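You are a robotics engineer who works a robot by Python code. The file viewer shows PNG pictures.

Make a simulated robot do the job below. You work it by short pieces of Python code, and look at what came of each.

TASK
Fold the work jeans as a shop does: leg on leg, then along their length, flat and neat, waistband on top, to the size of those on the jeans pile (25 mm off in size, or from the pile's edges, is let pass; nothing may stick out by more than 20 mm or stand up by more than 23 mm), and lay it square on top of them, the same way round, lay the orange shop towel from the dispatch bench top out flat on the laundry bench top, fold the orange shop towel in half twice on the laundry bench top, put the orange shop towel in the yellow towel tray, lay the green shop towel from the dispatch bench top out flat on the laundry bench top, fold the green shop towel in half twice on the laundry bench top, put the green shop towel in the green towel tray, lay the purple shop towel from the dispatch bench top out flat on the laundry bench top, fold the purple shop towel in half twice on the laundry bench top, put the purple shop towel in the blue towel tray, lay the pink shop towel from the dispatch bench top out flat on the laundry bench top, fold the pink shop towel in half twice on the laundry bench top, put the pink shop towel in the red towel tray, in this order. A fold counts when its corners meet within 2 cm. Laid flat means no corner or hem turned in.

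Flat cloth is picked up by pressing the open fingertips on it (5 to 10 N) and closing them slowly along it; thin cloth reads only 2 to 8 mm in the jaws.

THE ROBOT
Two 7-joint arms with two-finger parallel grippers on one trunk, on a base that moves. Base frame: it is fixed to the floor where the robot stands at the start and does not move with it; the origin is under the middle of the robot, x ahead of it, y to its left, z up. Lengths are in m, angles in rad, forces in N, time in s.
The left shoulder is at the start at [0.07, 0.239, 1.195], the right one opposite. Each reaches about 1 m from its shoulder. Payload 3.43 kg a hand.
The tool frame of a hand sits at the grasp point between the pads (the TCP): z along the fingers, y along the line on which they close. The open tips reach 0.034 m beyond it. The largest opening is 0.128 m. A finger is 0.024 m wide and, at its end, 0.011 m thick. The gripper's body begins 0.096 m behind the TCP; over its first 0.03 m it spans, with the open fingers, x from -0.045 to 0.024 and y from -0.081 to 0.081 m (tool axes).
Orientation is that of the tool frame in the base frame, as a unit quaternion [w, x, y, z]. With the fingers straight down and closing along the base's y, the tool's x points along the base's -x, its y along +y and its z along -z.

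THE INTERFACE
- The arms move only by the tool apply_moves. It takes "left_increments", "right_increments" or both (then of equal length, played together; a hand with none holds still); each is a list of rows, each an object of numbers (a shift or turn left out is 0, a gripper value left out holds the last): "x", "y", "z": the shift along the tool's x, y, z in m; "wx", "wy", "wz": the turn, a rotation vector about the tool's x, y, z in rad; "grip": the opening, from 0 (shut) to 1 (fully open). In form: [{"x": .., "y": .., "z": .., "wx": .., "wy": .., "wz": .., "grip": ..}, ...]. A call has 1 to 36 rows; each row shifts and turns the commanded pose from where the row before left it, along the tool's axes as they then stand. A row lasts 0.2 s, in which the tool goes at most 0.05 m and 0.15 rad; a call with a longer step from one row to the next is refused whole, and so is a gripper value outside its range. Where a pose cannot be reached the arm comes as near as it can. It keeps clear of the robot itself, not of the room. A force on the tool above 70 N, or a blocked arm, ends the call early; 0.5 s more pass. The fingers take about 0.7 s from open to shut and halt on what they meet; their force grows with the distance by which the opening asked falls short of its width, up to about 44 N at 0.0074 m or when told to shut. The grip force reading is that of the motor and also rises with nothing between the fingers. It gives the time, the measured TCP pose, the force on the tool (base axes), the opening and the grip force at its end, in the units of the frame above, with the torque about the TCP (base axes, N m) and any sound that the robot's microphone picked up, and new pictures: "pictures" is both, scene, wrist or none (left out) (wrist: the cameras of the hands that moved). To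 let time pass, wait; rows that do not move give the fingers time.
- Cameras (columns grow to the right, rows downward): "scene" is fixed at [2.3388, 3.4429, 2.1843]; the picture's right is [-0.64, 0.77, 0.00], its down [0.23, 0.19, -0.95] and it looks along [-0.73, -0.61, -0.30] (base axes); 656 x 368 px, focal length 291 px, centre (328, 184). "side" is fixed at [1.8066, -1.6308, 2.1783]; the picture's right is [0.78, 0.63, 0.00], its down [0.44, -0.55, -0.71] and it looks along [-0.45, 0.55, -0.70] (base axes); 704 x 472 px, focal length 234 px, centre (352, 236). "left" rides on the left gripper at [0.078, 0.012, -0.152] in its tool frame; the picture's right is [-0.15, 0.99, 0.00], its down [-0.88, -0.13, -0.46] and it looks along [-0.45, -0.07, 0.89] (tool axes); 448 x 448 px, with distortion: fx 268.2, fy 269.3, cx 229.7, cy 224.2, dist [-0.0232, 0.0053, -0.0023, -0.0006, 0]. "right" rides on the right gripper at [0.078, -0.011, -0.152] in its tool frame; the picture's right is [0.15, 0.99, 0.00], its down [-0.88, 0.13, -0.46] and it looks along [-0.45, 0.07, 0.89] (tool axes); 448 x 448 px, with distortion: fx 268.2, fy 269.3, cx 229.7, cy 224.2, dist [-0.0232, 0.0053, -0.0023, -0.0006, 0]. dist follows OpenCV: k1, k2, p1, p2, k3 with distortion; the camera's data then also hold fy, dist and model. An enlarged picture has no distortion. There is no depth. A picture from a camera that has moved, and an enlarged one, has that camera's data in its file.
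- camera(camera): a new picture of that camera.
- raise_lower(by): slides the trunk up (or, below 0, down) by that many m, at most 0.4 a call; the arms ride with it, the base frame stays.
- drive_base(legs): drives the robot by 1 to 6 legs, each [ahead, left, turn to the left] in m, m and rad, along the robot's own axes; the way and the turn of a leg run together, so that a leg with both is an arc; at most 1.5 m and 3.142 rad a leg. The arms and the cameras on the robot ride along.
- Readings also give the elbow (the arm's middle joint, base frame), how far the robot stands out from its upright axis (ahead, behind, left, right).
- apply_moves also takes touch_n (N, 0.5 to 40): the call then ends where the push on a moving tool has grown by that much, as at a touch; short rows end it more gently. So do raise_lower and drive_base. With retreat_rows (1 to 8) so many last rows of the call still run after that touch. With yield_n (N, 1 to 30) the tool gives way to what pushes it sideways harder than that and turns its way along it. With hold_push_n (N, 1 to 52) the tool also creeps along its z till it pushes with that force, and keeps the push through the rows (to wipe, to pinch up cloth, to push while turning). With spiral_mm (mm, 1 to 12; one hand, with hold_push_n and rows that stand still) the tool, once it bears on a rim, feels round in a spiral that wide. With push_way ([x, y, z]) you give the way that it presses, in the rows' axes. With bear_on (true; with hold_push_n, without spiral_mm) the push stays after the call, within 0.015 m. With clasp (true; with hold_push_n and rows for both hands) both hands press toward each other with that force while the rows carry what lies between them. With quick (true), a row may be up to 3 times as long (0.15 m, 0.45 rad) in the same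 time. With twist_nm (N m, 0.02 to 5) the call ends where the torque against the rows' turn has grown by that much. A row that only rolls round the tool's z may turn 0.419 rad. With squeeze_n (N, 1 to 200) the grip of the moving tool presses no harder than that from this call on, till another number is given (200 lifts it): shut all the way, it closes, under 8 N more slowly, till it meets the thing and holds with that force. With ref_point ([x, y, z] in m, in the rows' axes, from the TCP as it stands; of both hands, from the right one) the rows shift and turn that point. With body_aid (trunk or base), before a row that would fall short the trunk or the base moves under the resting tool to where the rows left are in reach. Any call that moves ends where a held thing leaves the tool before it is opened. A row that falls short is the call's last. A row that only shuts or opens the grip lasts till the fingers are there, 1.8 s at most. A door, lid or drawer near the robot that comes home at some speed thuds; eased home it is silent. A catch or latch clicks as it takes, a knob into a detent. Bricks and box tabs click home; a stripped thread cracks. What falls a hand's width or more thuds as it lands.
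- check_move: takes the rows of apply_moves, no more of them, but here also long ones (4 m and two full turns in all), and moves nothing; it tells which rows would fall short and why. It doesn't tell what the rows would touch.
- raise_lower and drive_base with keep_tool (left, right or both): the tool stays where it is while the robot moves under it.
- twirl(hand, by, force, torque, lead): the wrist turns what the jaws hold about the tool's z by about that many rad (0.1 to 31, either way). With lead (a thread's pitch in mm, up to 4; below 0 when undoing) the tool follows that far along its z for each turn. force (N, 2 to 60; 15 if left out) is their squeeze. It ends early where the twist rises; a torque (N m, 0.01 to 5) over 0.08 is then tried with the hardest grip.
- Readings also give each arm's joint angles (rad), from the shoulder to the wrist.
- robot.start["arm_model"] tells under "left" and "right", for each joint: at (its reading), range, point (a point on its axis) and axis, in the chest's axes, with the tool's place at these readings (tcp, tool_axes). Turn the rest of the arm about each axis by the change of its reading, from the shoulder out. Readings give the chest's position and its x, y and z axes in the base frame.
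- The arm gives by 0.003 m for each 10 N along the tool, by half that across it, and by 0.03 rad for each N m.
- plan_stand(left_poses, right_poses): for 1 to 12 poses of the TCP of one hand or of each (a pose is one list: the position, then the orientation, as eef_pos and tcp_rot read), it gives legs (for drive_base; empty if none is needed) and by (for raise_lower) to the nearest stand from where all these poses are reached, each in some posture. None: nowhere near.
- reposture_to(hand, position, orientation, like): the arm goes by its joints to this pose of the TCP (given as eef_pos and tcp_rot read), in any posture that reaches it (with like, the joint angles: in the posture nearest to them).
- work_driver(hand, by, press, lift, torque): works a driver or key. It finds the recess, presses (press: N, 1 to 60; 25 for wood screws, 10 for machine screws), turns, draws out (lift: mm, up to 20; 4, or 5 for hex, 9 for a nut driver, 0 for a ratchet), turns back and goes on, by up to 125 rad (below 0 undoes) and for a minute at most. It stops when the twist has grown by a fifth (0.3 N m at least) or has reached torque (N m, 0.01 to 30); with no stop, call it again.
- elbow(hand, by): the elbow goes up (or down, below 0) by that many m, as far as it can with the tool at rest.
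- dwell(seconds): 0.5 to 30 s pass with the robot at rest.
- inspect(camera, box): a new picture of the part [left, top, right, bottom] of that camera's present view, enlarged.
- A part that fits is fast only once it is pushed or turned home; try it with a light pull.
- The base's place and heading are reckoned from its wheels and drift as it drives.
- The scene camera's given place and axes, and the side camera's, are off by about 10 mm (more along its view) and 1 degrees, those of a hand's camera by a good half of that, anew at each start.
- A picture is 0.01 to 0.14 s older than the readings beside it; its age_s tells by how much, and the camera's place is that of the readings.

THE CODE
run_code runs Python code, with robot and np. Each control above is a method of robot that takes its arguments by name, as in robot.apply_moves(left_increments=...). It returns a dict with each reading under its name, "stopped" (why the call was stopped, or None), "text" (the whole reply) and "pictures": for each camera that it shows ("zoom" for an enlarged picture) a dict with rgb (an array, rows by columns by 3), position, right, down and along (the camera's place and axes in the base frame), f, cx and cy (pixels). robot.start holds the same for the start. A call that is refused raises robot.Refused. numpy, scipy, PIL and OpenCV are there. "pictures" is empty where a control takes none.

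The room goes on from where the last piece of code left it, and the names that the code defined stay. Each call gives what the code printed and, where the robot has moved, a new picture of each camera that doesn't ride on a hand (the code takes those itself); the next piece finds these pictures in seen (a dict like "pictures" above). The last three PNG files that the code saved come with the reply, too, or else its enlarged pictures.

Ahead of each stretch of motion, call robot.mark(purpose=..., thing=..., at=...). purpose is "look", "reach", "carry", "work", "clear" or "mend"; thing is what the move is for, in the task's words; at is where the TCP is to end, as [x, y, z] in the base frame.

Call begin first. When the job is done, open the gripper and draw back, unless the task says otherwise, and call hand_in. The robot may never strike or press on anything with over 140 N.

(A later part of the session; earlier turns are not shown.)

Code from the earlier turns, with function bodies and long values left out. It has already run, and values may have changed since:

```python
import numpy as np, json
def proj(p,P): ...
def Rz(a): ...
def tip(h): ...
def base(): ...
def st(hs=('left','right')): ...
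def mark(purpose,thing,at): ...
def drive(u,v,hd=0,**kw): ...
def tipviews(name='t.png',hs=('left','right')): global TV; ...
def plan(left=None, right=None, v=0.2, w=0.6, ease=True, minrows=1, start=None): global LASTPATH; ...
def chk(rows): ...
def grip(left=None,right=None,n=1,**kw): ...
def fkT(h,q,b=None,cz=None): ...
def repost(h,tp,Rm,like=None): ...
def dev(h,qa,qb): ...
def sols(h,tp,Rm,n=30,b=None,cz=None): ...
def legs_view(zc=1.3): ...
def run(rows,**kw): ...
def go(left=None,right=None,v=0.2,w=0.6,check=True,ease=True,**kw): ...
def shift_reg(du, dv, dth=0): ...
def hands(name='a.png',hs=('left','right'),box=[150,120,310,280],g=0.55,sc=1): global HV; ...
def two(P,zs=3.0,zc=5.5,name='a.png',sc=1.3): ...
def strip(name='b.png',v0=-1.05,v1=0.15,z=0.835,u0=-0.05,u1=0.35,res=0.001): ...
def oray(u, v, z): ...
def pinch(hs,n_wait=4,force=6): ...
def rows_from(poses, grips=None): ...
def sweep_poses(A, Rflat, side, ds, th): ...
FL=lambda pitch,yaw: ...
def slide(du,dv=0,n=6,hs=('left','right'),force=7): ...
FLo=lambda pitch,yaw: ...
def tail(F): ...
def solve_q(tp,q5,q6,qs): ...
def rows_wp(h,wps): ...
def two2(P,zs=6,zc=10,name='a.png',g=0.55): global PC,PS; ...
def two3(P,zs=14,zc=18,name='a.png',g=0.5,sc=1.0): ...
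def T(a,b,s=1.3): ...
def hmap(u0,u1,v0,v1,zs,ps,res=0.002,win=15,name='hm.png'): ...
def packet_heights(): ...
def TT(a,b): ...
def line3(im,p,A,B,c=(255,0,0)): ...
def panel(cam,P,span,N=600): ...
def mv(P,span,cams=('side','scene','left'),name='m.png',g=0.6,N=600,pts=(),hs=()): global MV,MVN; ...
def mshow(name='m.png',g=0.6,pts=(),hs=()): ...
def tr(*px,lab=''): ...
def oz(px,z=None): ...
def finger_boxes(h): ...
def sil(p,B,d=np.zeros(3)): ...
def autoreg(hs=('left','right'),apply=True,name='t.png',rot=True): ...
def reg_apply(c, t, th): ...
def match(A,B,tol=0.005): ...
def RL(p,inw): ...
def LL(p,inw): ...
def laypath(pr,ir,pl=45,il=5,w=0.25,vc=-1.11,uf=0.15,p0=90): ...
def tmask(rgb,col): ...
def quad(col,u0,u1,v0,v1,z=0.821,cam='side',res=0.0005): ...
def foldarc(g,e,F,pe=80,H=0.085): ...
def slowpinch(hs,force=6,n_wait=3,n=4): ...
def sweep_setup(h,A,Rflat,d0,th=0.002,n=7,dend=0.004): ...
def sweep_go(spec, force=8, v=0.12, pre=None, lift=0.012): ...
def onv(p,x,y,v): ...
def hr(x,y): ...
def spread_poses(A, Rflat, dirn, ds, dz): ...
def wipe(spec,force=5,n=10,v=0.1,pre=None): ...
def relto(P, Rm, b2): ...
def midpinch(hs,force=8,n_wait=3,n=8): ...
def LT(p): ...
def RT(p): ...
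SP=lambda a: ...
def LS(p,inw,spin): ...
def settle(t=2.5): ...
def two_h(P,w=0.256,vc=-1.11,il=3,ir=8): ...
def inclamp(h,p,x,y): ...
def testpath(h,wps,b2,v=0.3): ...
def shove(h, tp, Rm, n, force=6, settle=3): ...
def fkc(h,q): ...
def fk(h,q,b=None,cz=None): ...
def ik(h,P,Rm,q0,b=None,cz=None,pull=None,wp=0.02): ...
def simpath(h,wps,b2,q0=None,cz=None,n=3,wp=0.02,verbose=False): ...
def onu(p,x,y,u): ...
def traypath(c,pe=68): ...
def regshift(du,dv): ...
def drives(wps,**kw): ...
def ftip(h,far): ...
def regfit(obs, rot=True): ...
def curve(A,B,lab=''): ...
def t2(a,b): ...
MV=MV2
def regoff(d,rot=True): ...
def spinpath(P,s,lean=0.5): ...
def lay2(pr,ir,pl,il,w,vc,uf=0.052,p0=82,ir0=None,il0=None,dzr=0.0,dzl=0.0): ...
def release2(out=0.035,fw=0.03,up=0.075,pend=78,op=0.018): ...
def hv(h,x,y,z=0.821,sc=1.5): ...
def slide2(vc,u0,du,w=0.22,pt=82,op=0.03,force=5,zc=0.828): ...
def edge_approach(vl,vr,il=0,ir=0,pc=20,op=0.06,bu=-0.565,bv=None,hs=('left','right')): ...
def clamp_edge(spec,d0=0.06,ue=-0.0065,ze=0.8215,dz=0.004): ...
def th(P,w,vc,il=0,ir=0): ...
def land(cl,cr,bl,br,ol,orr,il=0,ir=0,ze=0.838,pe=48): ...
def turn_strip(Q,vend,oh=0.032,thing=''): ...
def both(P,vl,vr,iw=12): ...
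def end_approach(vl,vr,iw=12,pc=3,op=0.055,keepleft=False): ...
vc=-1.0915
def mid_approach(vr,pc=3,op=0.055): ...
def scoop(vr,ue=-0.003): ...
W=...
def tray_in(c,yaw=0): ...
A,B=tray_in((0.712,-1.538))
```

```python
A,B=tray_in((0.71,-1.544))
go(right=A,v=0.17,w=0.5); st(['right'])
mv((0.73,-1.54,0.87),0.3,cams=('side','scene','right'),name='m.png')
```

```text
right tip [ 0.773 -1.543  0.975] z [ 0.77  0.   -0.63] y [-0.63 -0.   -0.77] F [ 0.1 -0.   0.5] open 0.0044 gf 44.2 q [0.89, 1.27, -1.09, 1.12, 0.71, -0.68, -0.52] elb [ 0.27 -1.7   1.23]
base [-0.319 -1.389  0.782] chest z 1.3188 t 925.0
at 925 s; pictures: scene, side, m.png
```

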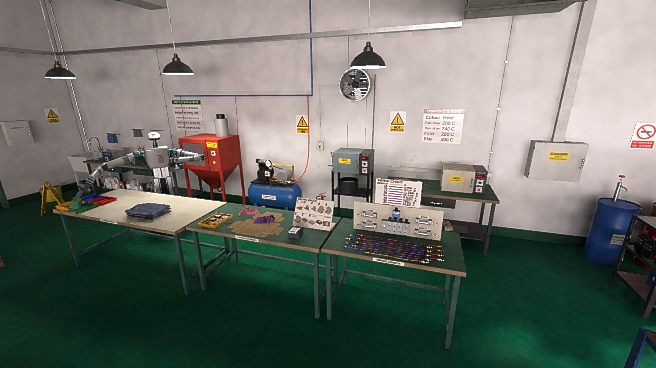

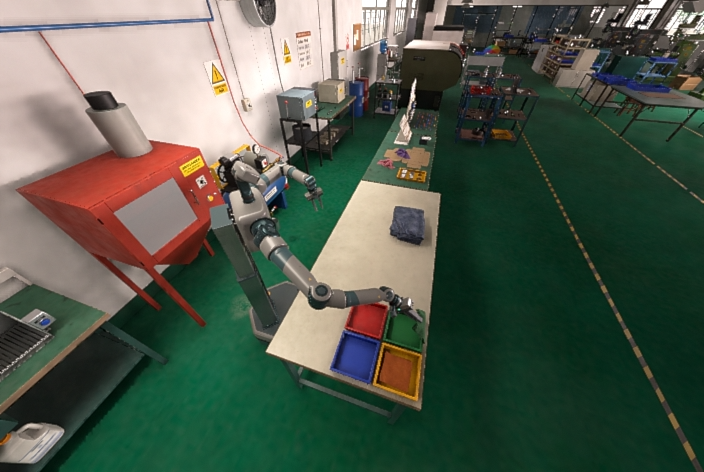

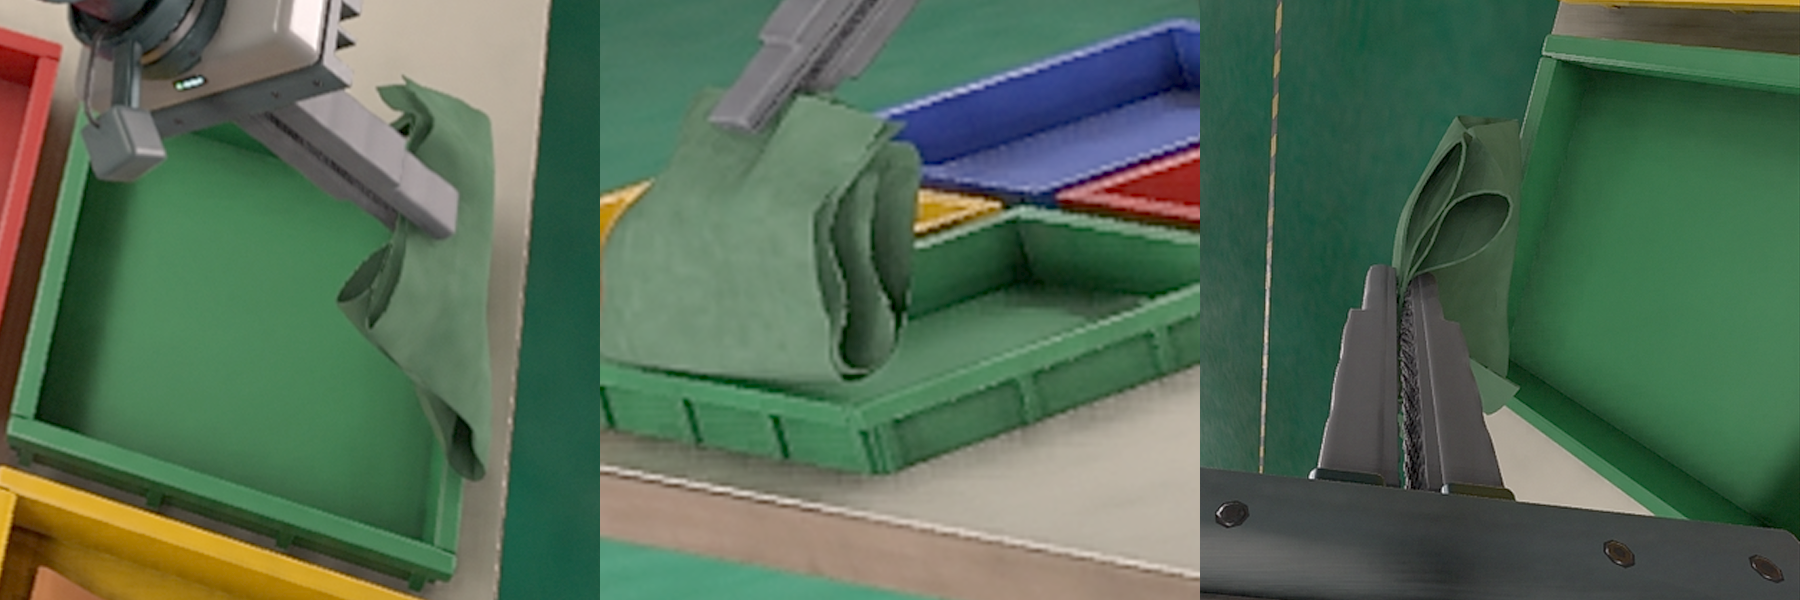

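```python
tr((475,478),(1490,120),lab='right low end')
tr((855,380),(1495,372),lab='left low end')
for px in [(1547,36),(1556,58),(1800,55),(1508,408),(1650,510),(1510,360)]: print('hand',px,np.round(oz(px,0.858),3))
for px in [(455,570),(435,540),(8,440),(35,420)]: print('side',px,np.round(oz(px,0.858),3))
tr((445,238),(735,130),(1380,268),lab='upper finger tip')
print(tip('right'))
```

```text
right low end [ 0.819 -1.609  0.885] [0.0006, 0.0006]
left low end [ 0.793 -1.463  0.862] [0.007, 0.007]
hand (1547, 36) [ 0.815 -1.653  0.858]
hand (1556, 58) [ 0.806 -1.644  0.858]
Traceback (most recent call last):
  File "code341", line 3, in <module>
    for px in [(1547,36),(1556,58),(1800,55),(1508,408),(1650,510),(1510,360)]: print('hand',px,np.round(oz(px,0.858),3))
                                                                                                         ~~^^^^^^^^^^
  File "code150", line 31, in oz
    x,y=px; return onz(MV[int(x//MVN)],x%MVN,y,ZT+0.002 if z is None else z)
                       ~~^^^^^^^^^^^^^
IndexError: list index out of range
at 925 s; pictures: none, as the robot has not moved
```

```python
v_=-1.551
B=[((0.752,v_,0.968),FL(40,0),None),((0.748,v_,0.938),FL(41,0),None),((0.715,v_,0.902),FL(46,0),None),((0.685,v_,0.876),FL(53,0),None)]
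go(right=B,v=0.08,w=0.4); st(['right'])
mv((0.72,-1.545,0.85),0.26,cams=('side','scene','right'),name='m.png')
```

```text
right tip [ 0.683 -1.552  0.876] z [ 0.6 -0.  -0.8] y [-0.8  0.  -0.6] F [ 0.  -0.2  1. ] open 0.0044 gf 44.1 q [0.75, 1.31, -1.13, 1.26, 0.87, -0.74, -0.49] elb [ 0.26 -1.72  1.23]
base [-0.319 -1.389  0.782] chest z 1.3188 t 927.9
at 928 s; pictures: scene, side, m.png
```

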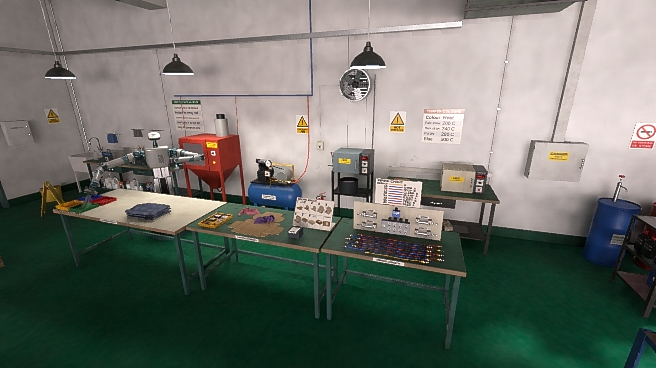

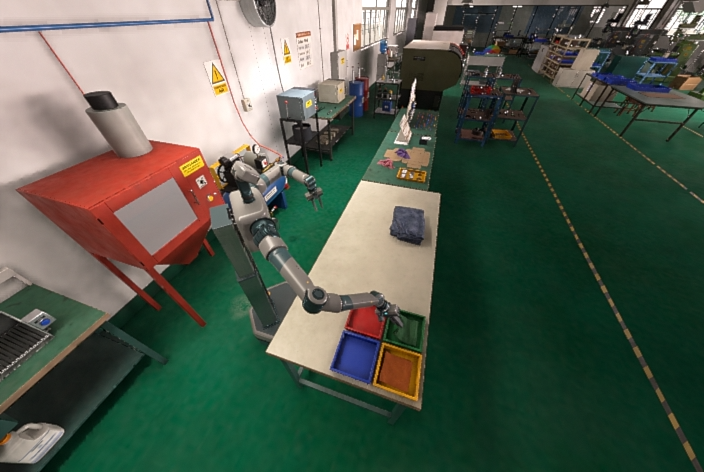

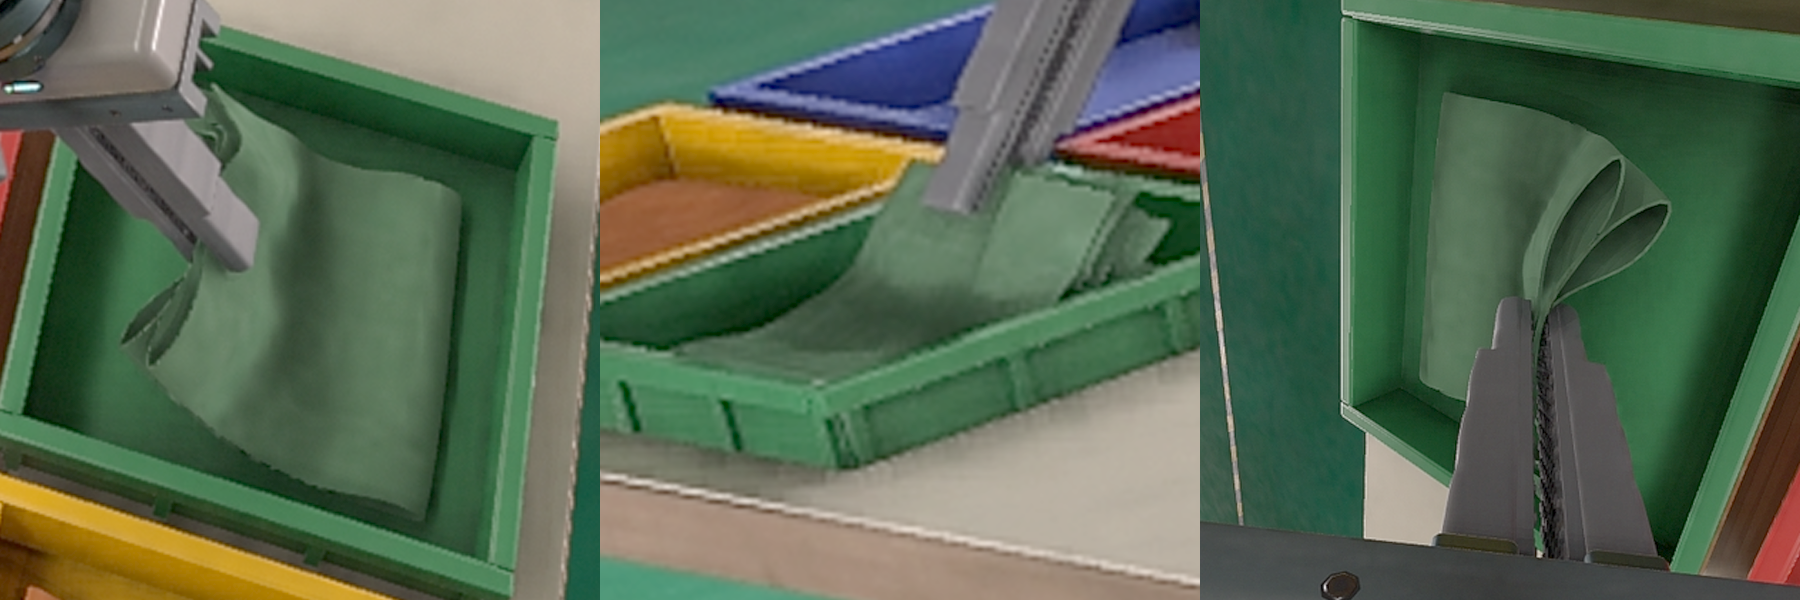

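```python
print(np.round(oz((1445,95),0.83),3),np.round(oz((1420,378),0.83),3),np.round(oz((1346,15),0.858),3),np.round(oz((1790,70),0.858),3),np.round(oz((1690,560),0.858),3),np.round(oz((1790,260),0.858),3))
B=[((0.667,v_,0.855),FL(58,0),None),((0.668,v_,0.841),FL(61,0),None)]
go(right=B,v=0.06,w=0.4); st(['right'])
mv((0.70,-1.545,0.84),0.24,cams=('side','scene','right'),name='m.png')
```

```text
[ 0.781 -1.62   0.83 ] [ 0.785 -1.471  0.83 ] [ 0.816 -1.645  0.858] [ 0.628 -1.644  0.858] [ 0.609 -1.48   0.858] [ 0.612 -1.596  0.858]
right tip [ 0.668 -1.55   0.842] z [ 0.48 -0.   -0.88] y [-0.88 -0.   -0.48] F [0.1 0.5 1.7] open 0.0045 gf 43.3 q [0.77, 1.26, -1.13, 1.15, 1.08, -0.8, -0.7] elb [ 0.27 -1.71  1.21]
base [-0.319 -1.389  0.782] chest z 1.3188 t 929.4
at 930 s; pictures: scene, side, m.png
```

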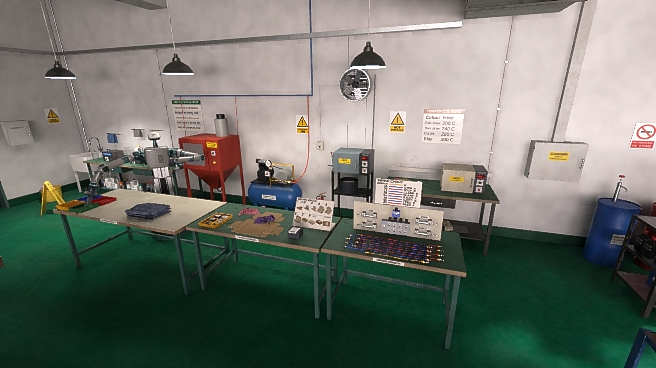

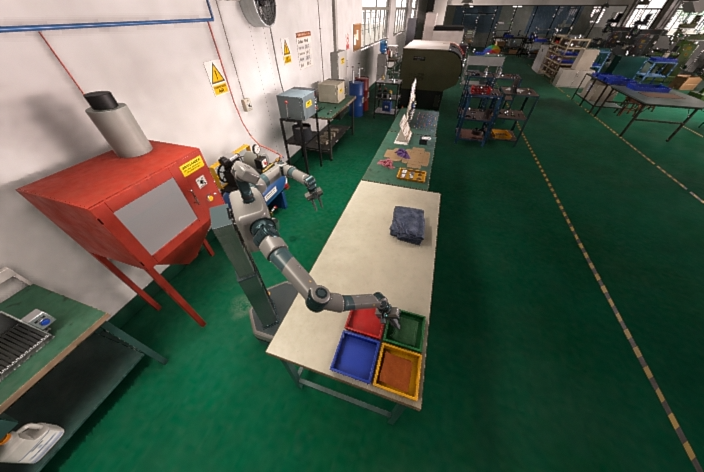

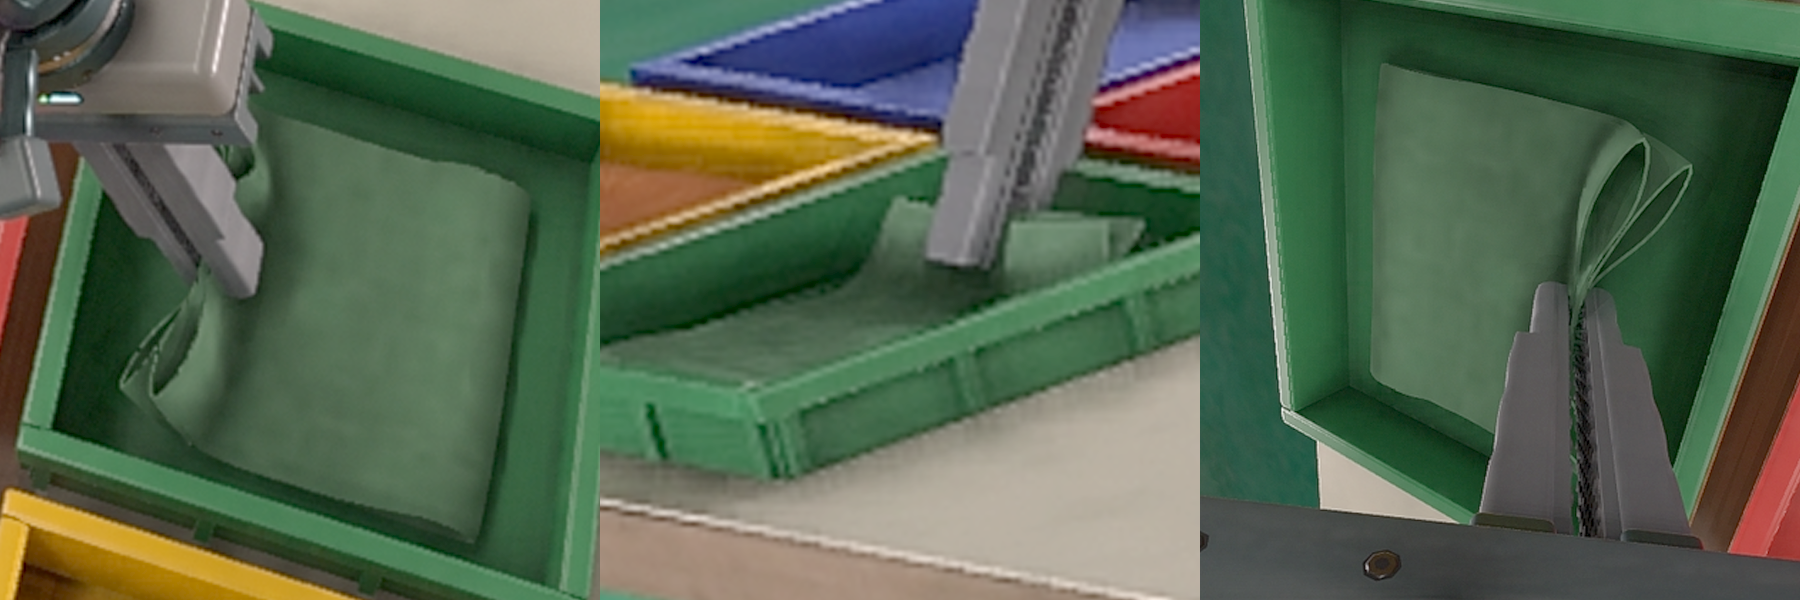

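```python
mark('clear','green shop towel',(0.62,v_,0.98))
B=[((0.668,v_,0.843),FL(61,0),0.016),((0.661,v_,0.85),FL(61,0),0.016),((0.648,v_,0.868),FL(61,0),0.016),((0.635,v_,0.90),FL(63,0),0.016),((0.63,v_,0.95),FL(66,0),0.03)]
go(right=B,v=0.07,w=0.4); st(['right'])
mv((0.70,-1.545,0.83),0.24,cams=('side','scene','right'),name='m.png')
```

```text
right tip [ 0.63  -1.553  0.95 ] z [ 0.41  0.   -0.91] y [-0.91 -0.   -0.41] F [ 0.3 -0.1  0.5] open 0.0306 gf 0.1 q [0.85, 1.42, -1.05, 1.4, 1.18, -1.06, -0.71] elb [ 0.25 -1.75  1.27]
base [-0.319 -1.389  0.782] chest z 1.3188 t 932.4
at 932 s; pictures: scene, side, m.png
```

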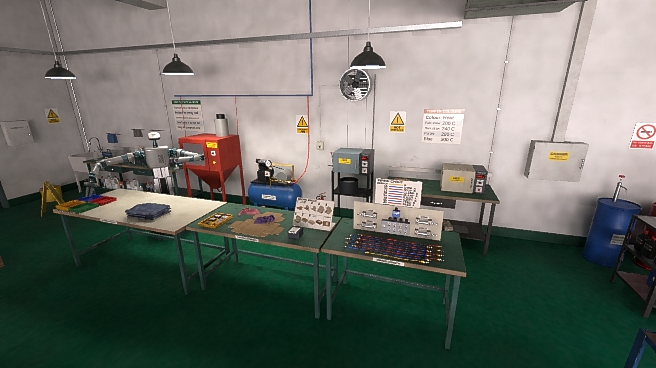

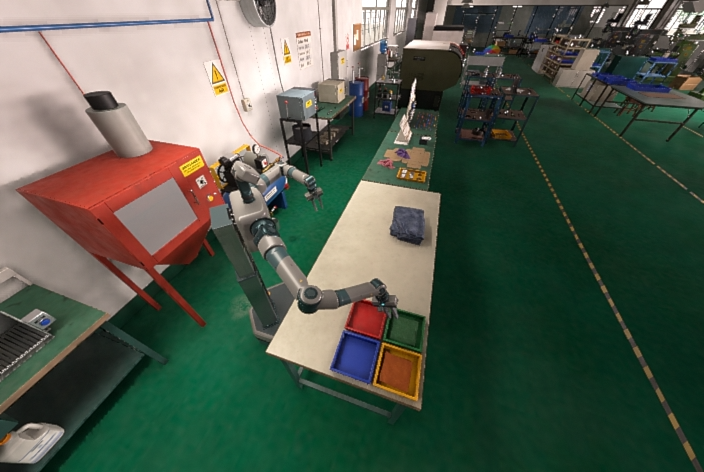

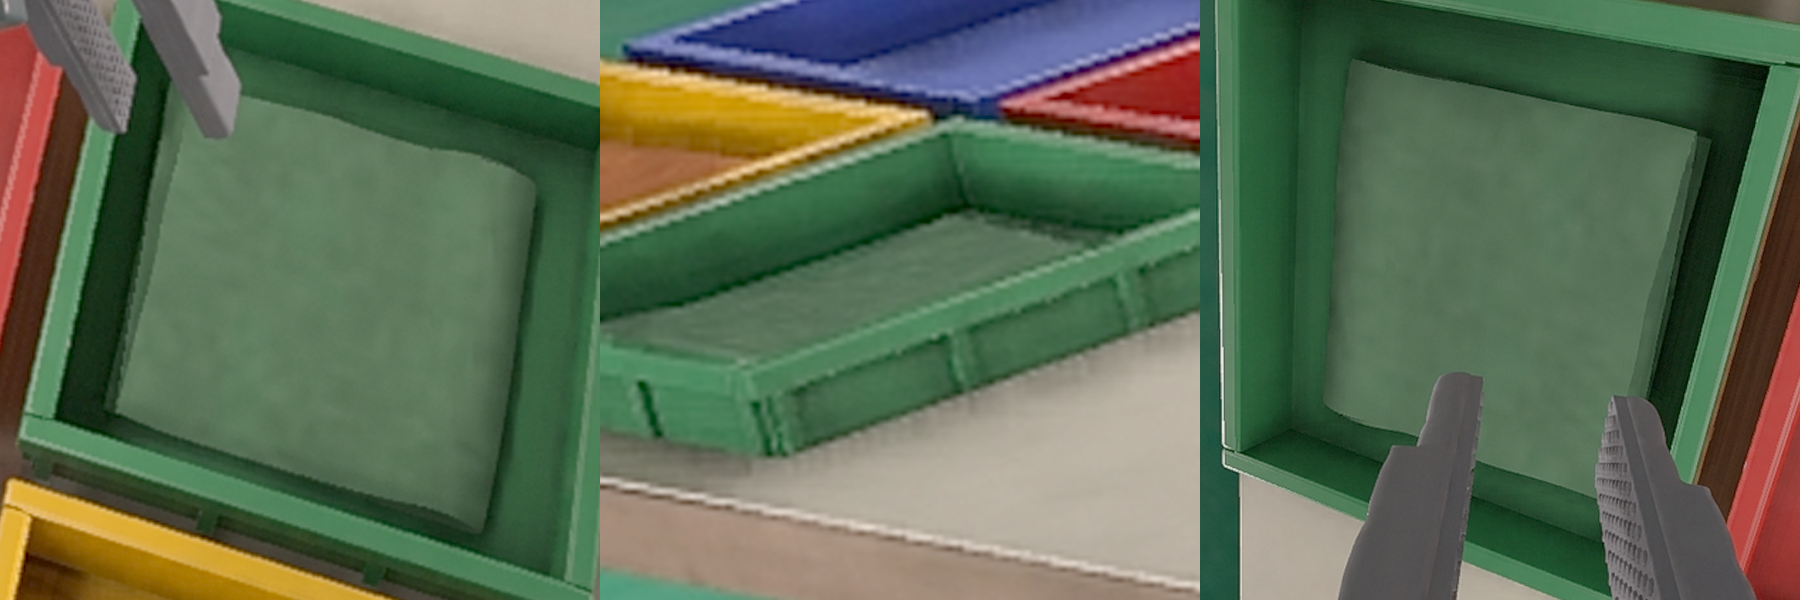

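```python
mark('clear','green shop towel',(0.23,-1.19,1.055))
go(right=[((0.585,-1.44,0.975),FL(72,6),0.035)],v=0.15,w=0.5)
mv((0.645,-1.475,0.83),0.09,cams=('side','right'),name='m.png',g=0.7)
```

```text
at 934 s; pictures: scene, side, m.png
```

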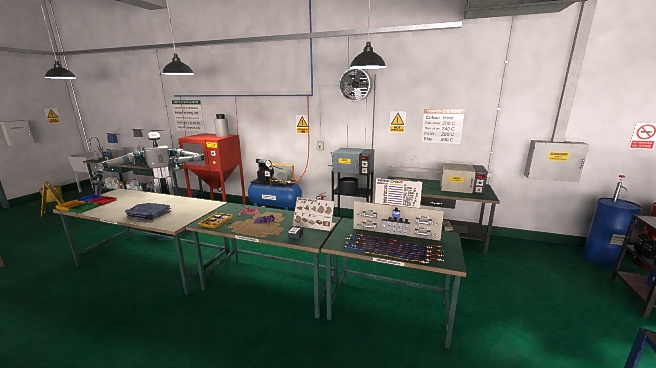

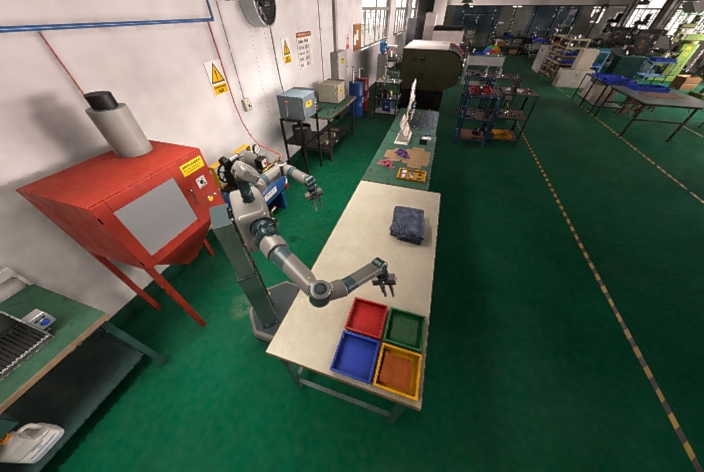

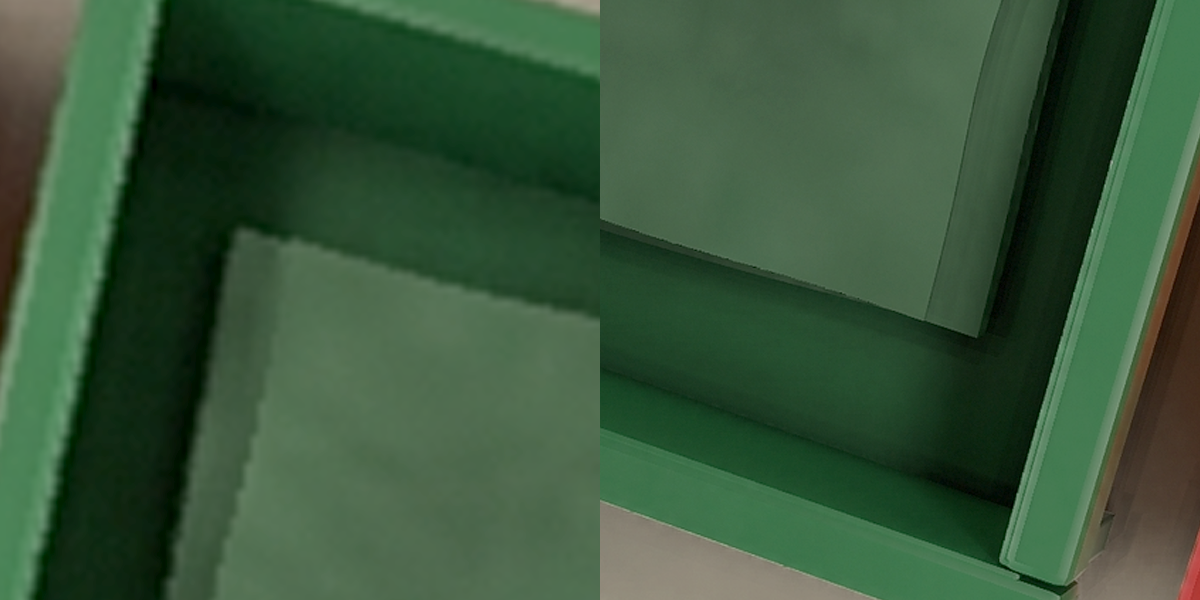

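```python
mv((0.33,0.76,0.84),0.42,cams=('side','scene'),name='m.png',N=800)
```

```text
at 934 s; pictures: m.png
```

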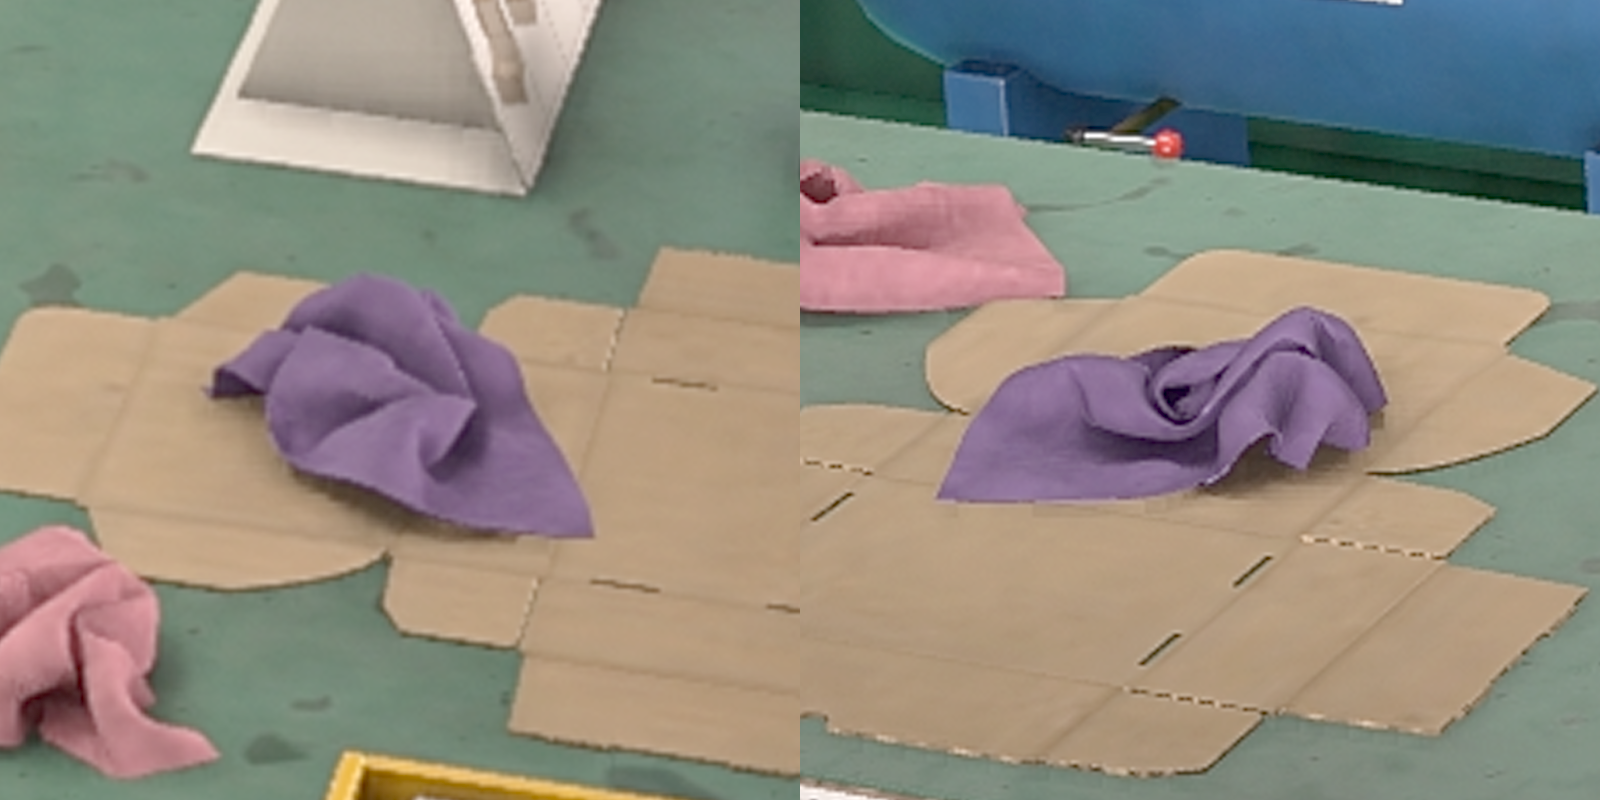

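```python
b=base(); Rb=Rz(b[2]); P=np.array([b[0],b[1],0])+Rb@np.array([0.53,-0.25,1.02])
go(right=[(P,FL(75,np.degrees(b[2])+5),0.04)],v=0.25,w=0.6); st()
mark('reach','purple shop towel',(0.30,0.80,0.88))
r=drives([(-0.41,-0.45,0),(-0.37,0.60,0)]); print(r['stopped']); st()
tipviews('t.png')
```

```text
left tip [-0.111 -0.843  1.016] z [ 0.13  0.12 -0.98] y [0.69 0.7  0.18] F [-0.1  0.  -0.5] open 0.0397 gf 0.1 q [1.36, 0.9, -1.42, 2.2, 1.28, -1.58, -0.28] elb [-0.46 -0.75  1.27]
right tip [ 0.234 -1.193  1.021] z [ 0.17  0.19 -0.97] y [-0.62 -0.74 -0.26] F [-0.5  0.2  0. ] open 0.0395 gf 0.1 q [1.13, 0.91, -1.13, 2.27, 1.16, -1.7, -0.42] elb [ 0.31 -1.55  1.21]
base [-0.319 -1.389  0.782] chest z 1.3218 t 937.1
None
left tip [0.126 0.798 1.017] z [ 0.18  0.   -0.98] y [0.98 0.03 0.18] F [ 0.5 -0.4 -0.8] open 0.0397 gf 0.1 q [1.36, 0.9, -1.42, 2.2, 1.28, -1.58, -0.28] elb [-0.06  1.11  1.27]
right tip [0.136 0.309 1.021] z [ 0.26  0.03 -0.97] y [-0.96 -0.11 -0.26] F [-0.8  0.2 -0.2] open 0.0395 gf 0.0 q [1.13, 0.91, -1.13, 2.27, 1.17, -1.7, -0.42] elb [-0.06 -0.01  1.21]
base [-0.401  0.547  0.026] chest z 1.3207 t 947.4
at 947 s; pictures: scene, side, t.png
```

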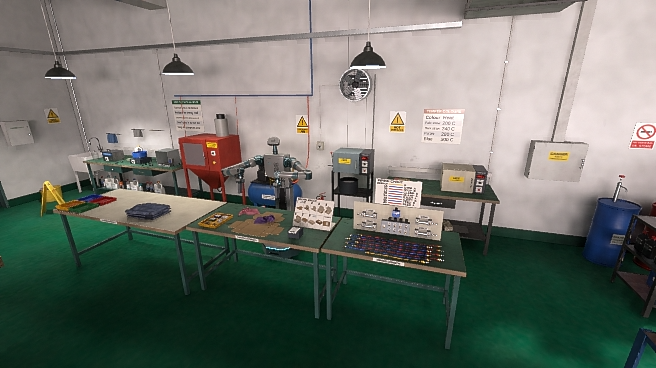

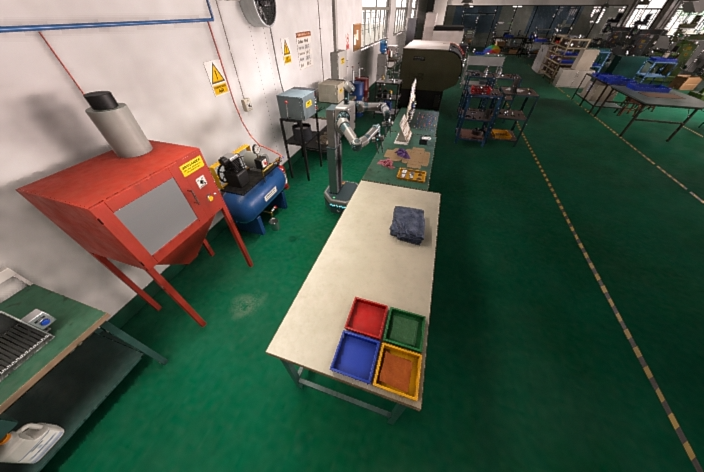

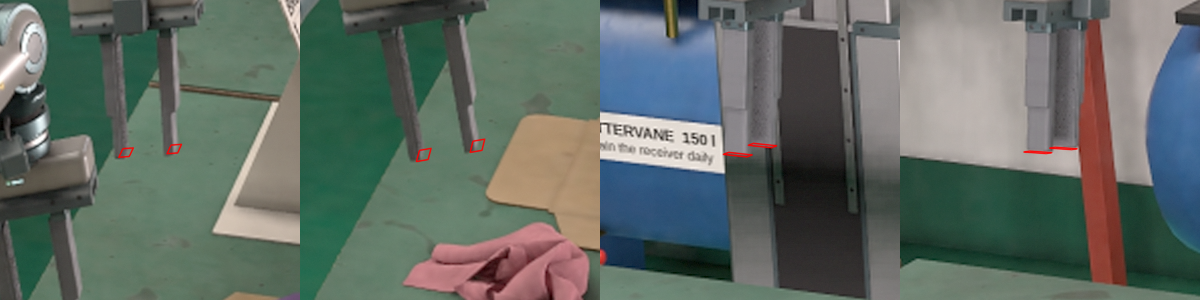

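```python
regoff({('side','left'):(-3,1),('side','right'):(-7,0),('scene','left'):(-1,0),('scene','right'):(2,-1)})
print(base())
mv((0.33,0.77,0.85),0.32,cams=('side','scene','left'),name='m.png',N=600)
```

```text
reg [-0.0041  0.0018 -0.0073] res [ 0.4 -0.5  0.3  0.1  0.2 -1.1 -0.3 -1.1 -0.7]
[-0.40546385  0.54917934  0.01854933]
at 947 s; pictures: m.png
```

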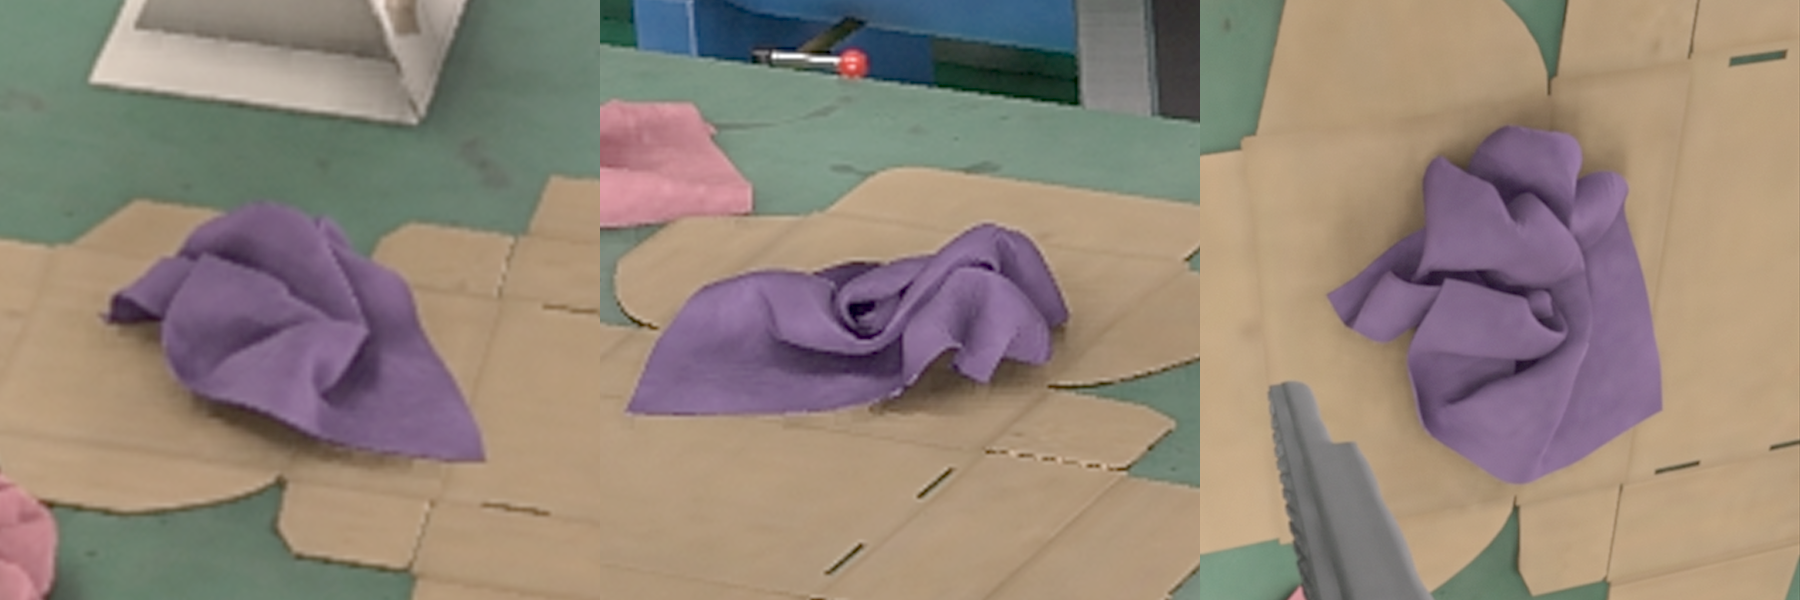

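```python
tr((484,460),(627,411),(1661,410),lab='flat corner')
tr((103,317),(1328,293),lab='near corner')
tr((270,203),(995,225),lab='crest')
tr((995,225),(1440,158),lab='crest2')
tr((203,255),(1445,282),lab='peak mid')
mv((0.31,0.81,0.86),0.17,cams=('side','scene','left'),name='m.png',N=600)
```

```text
flat corner [0.446 0.674 0.822] [0.001, 0.0017, 0.0016]
near corner [0.227 0.784 0.82 ] [0.0017, 0.0017]
crest [0.301 0.812 0.884] [0.0027, 0.0027]
crest2 [0.278 0.826 0.874] [0.0234, 0.0234]
peak mid [0.275 0.789 0.86 ] [0.0016, 0.0016]
at 947 s; pictures: m.png
```

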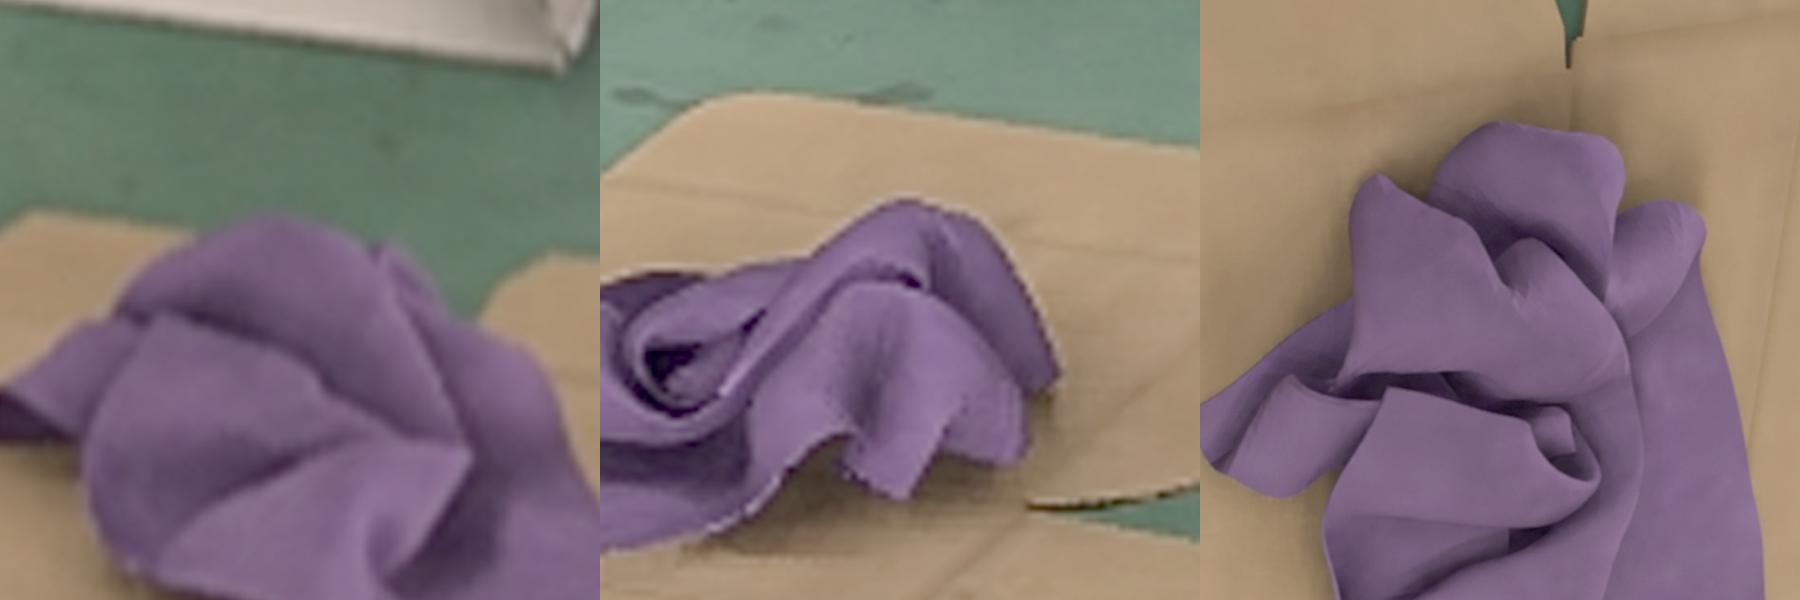

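```python
print(np.round(proj(MV[2],np.array([0.301,0.815,0.882]))))
for px in [(1380,178),(1480,235),(1515,290),(1620,330)]: print(px,np.round(oz(px,0.875),3))
G=np.array([0.303,0.820,0.85])
W=[((0.22,0.81,0.99),FLo(84,25),0.05),(G+[0,0,0.075],FLo(86,50),0.052)]
print(chk(plan(left=W+[(G,FLo(86,50),0.052)]))['text'])
mark('reach','purple shop towel',G+[0,0,0.034])
go(left=W,v=0.16,w=0.6); st(['left'])
mv((0.305,0.82,0.87),0.17,cams=('side','scene','left'),name='m.png',N=600,pts=[(0.301,0.815,0.882)])
```

```text
[315. 293.]
(1380, 178) [0.266 0.847 0.875]
(1480, 235) [0.294 0.83  0.875]
(1515, 290) [0.305 0.815 0.875]
(1620, 330) [0.338 0.799 0.875]
every row is in reach
left tip [0.304 0.821 0.926] z [ 0.04  0.06 -1.  ] y [0.64 0.76 0.07] F [0.7 0.  0.3] open 0.0515 gf 0.1 q [1.28, 0.59, -1.4, 1.35, 1.26, -1.52, 0.03] elb [0.02 1.01 1.23]
base [-0.405  0.549  0.019] chest z 1.3244 t 950.5
at 950 s; pictures: scene, side, m.png
```

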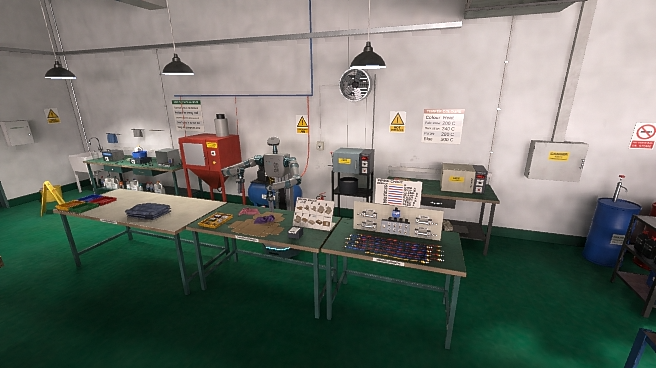

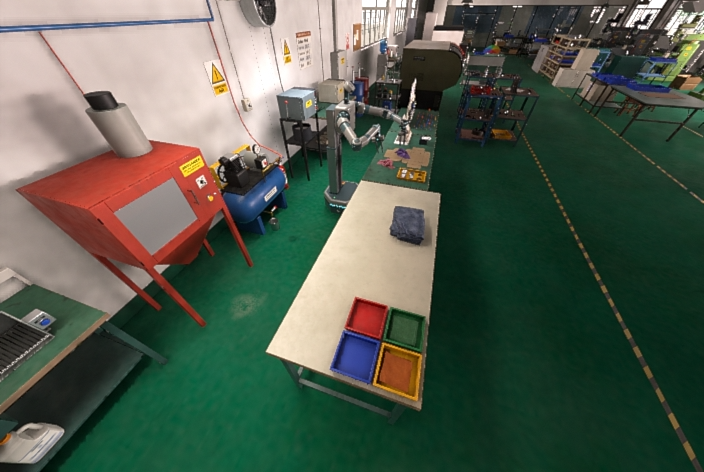

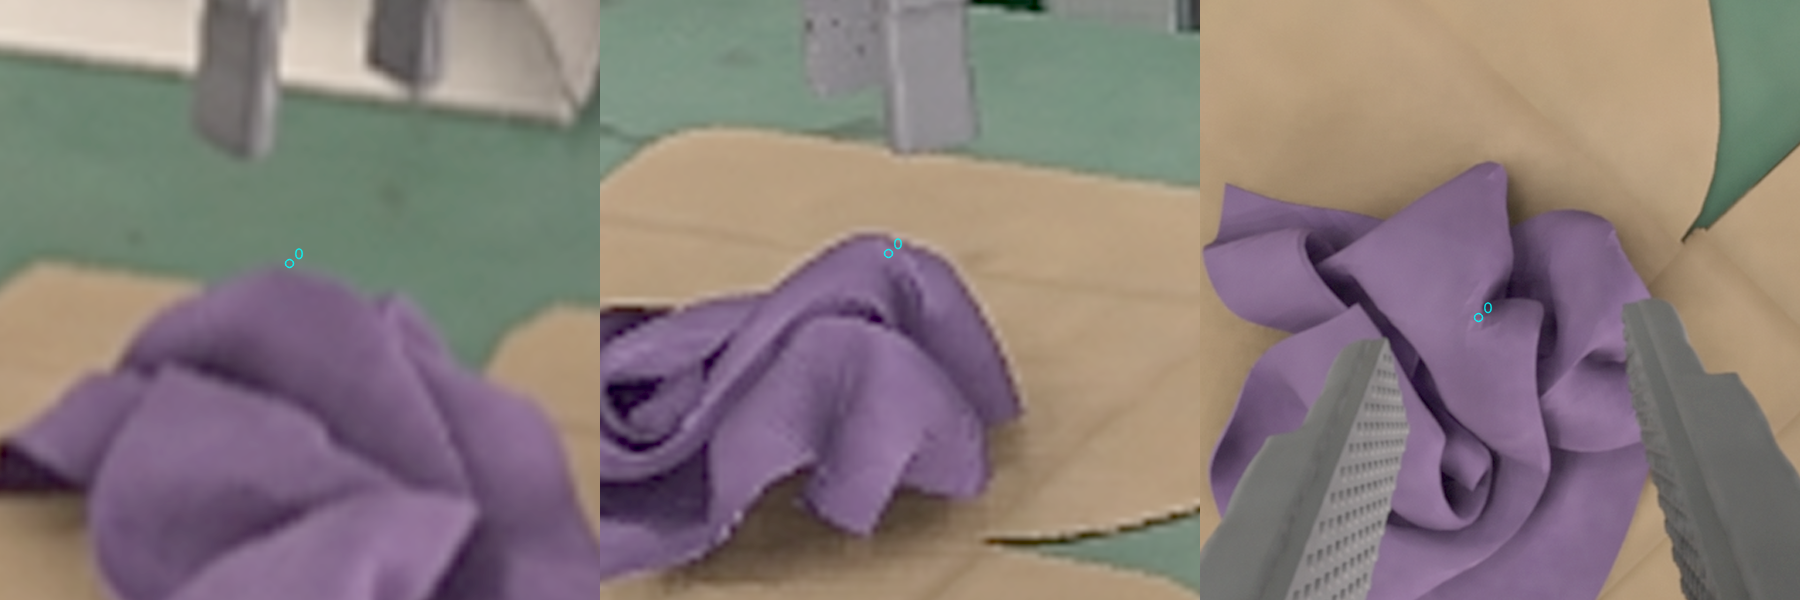

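```python
G=np.array([0.300,0.814,0.853])
go(left=[(G,FLo(86,50),0.05)],v=0.09)
grip(left=0.0,n=4); run({'left':[dict(),dict()]}); st(['left'])
mv((0.305,0.82,0.87),0.17,cams=('side','scene','left'),name='m.png',N=600)
```

```text
left tip [0.3   0.815 0.852] z [ 0.05  0.05 -1.  ] y [0.64 0.76 0.07] F [0. 0. 0.] open 0.0038 gf 11.9 q [1.17, 0.57, -1.41, 1.3, 1.19, -1.42, 0.02] elb [0.01 1.   1.18]
base [-0.405  0.549  0.019] chest z 1.3244 t 959.3
at 959 s; pictures: scene, side, m.png
```

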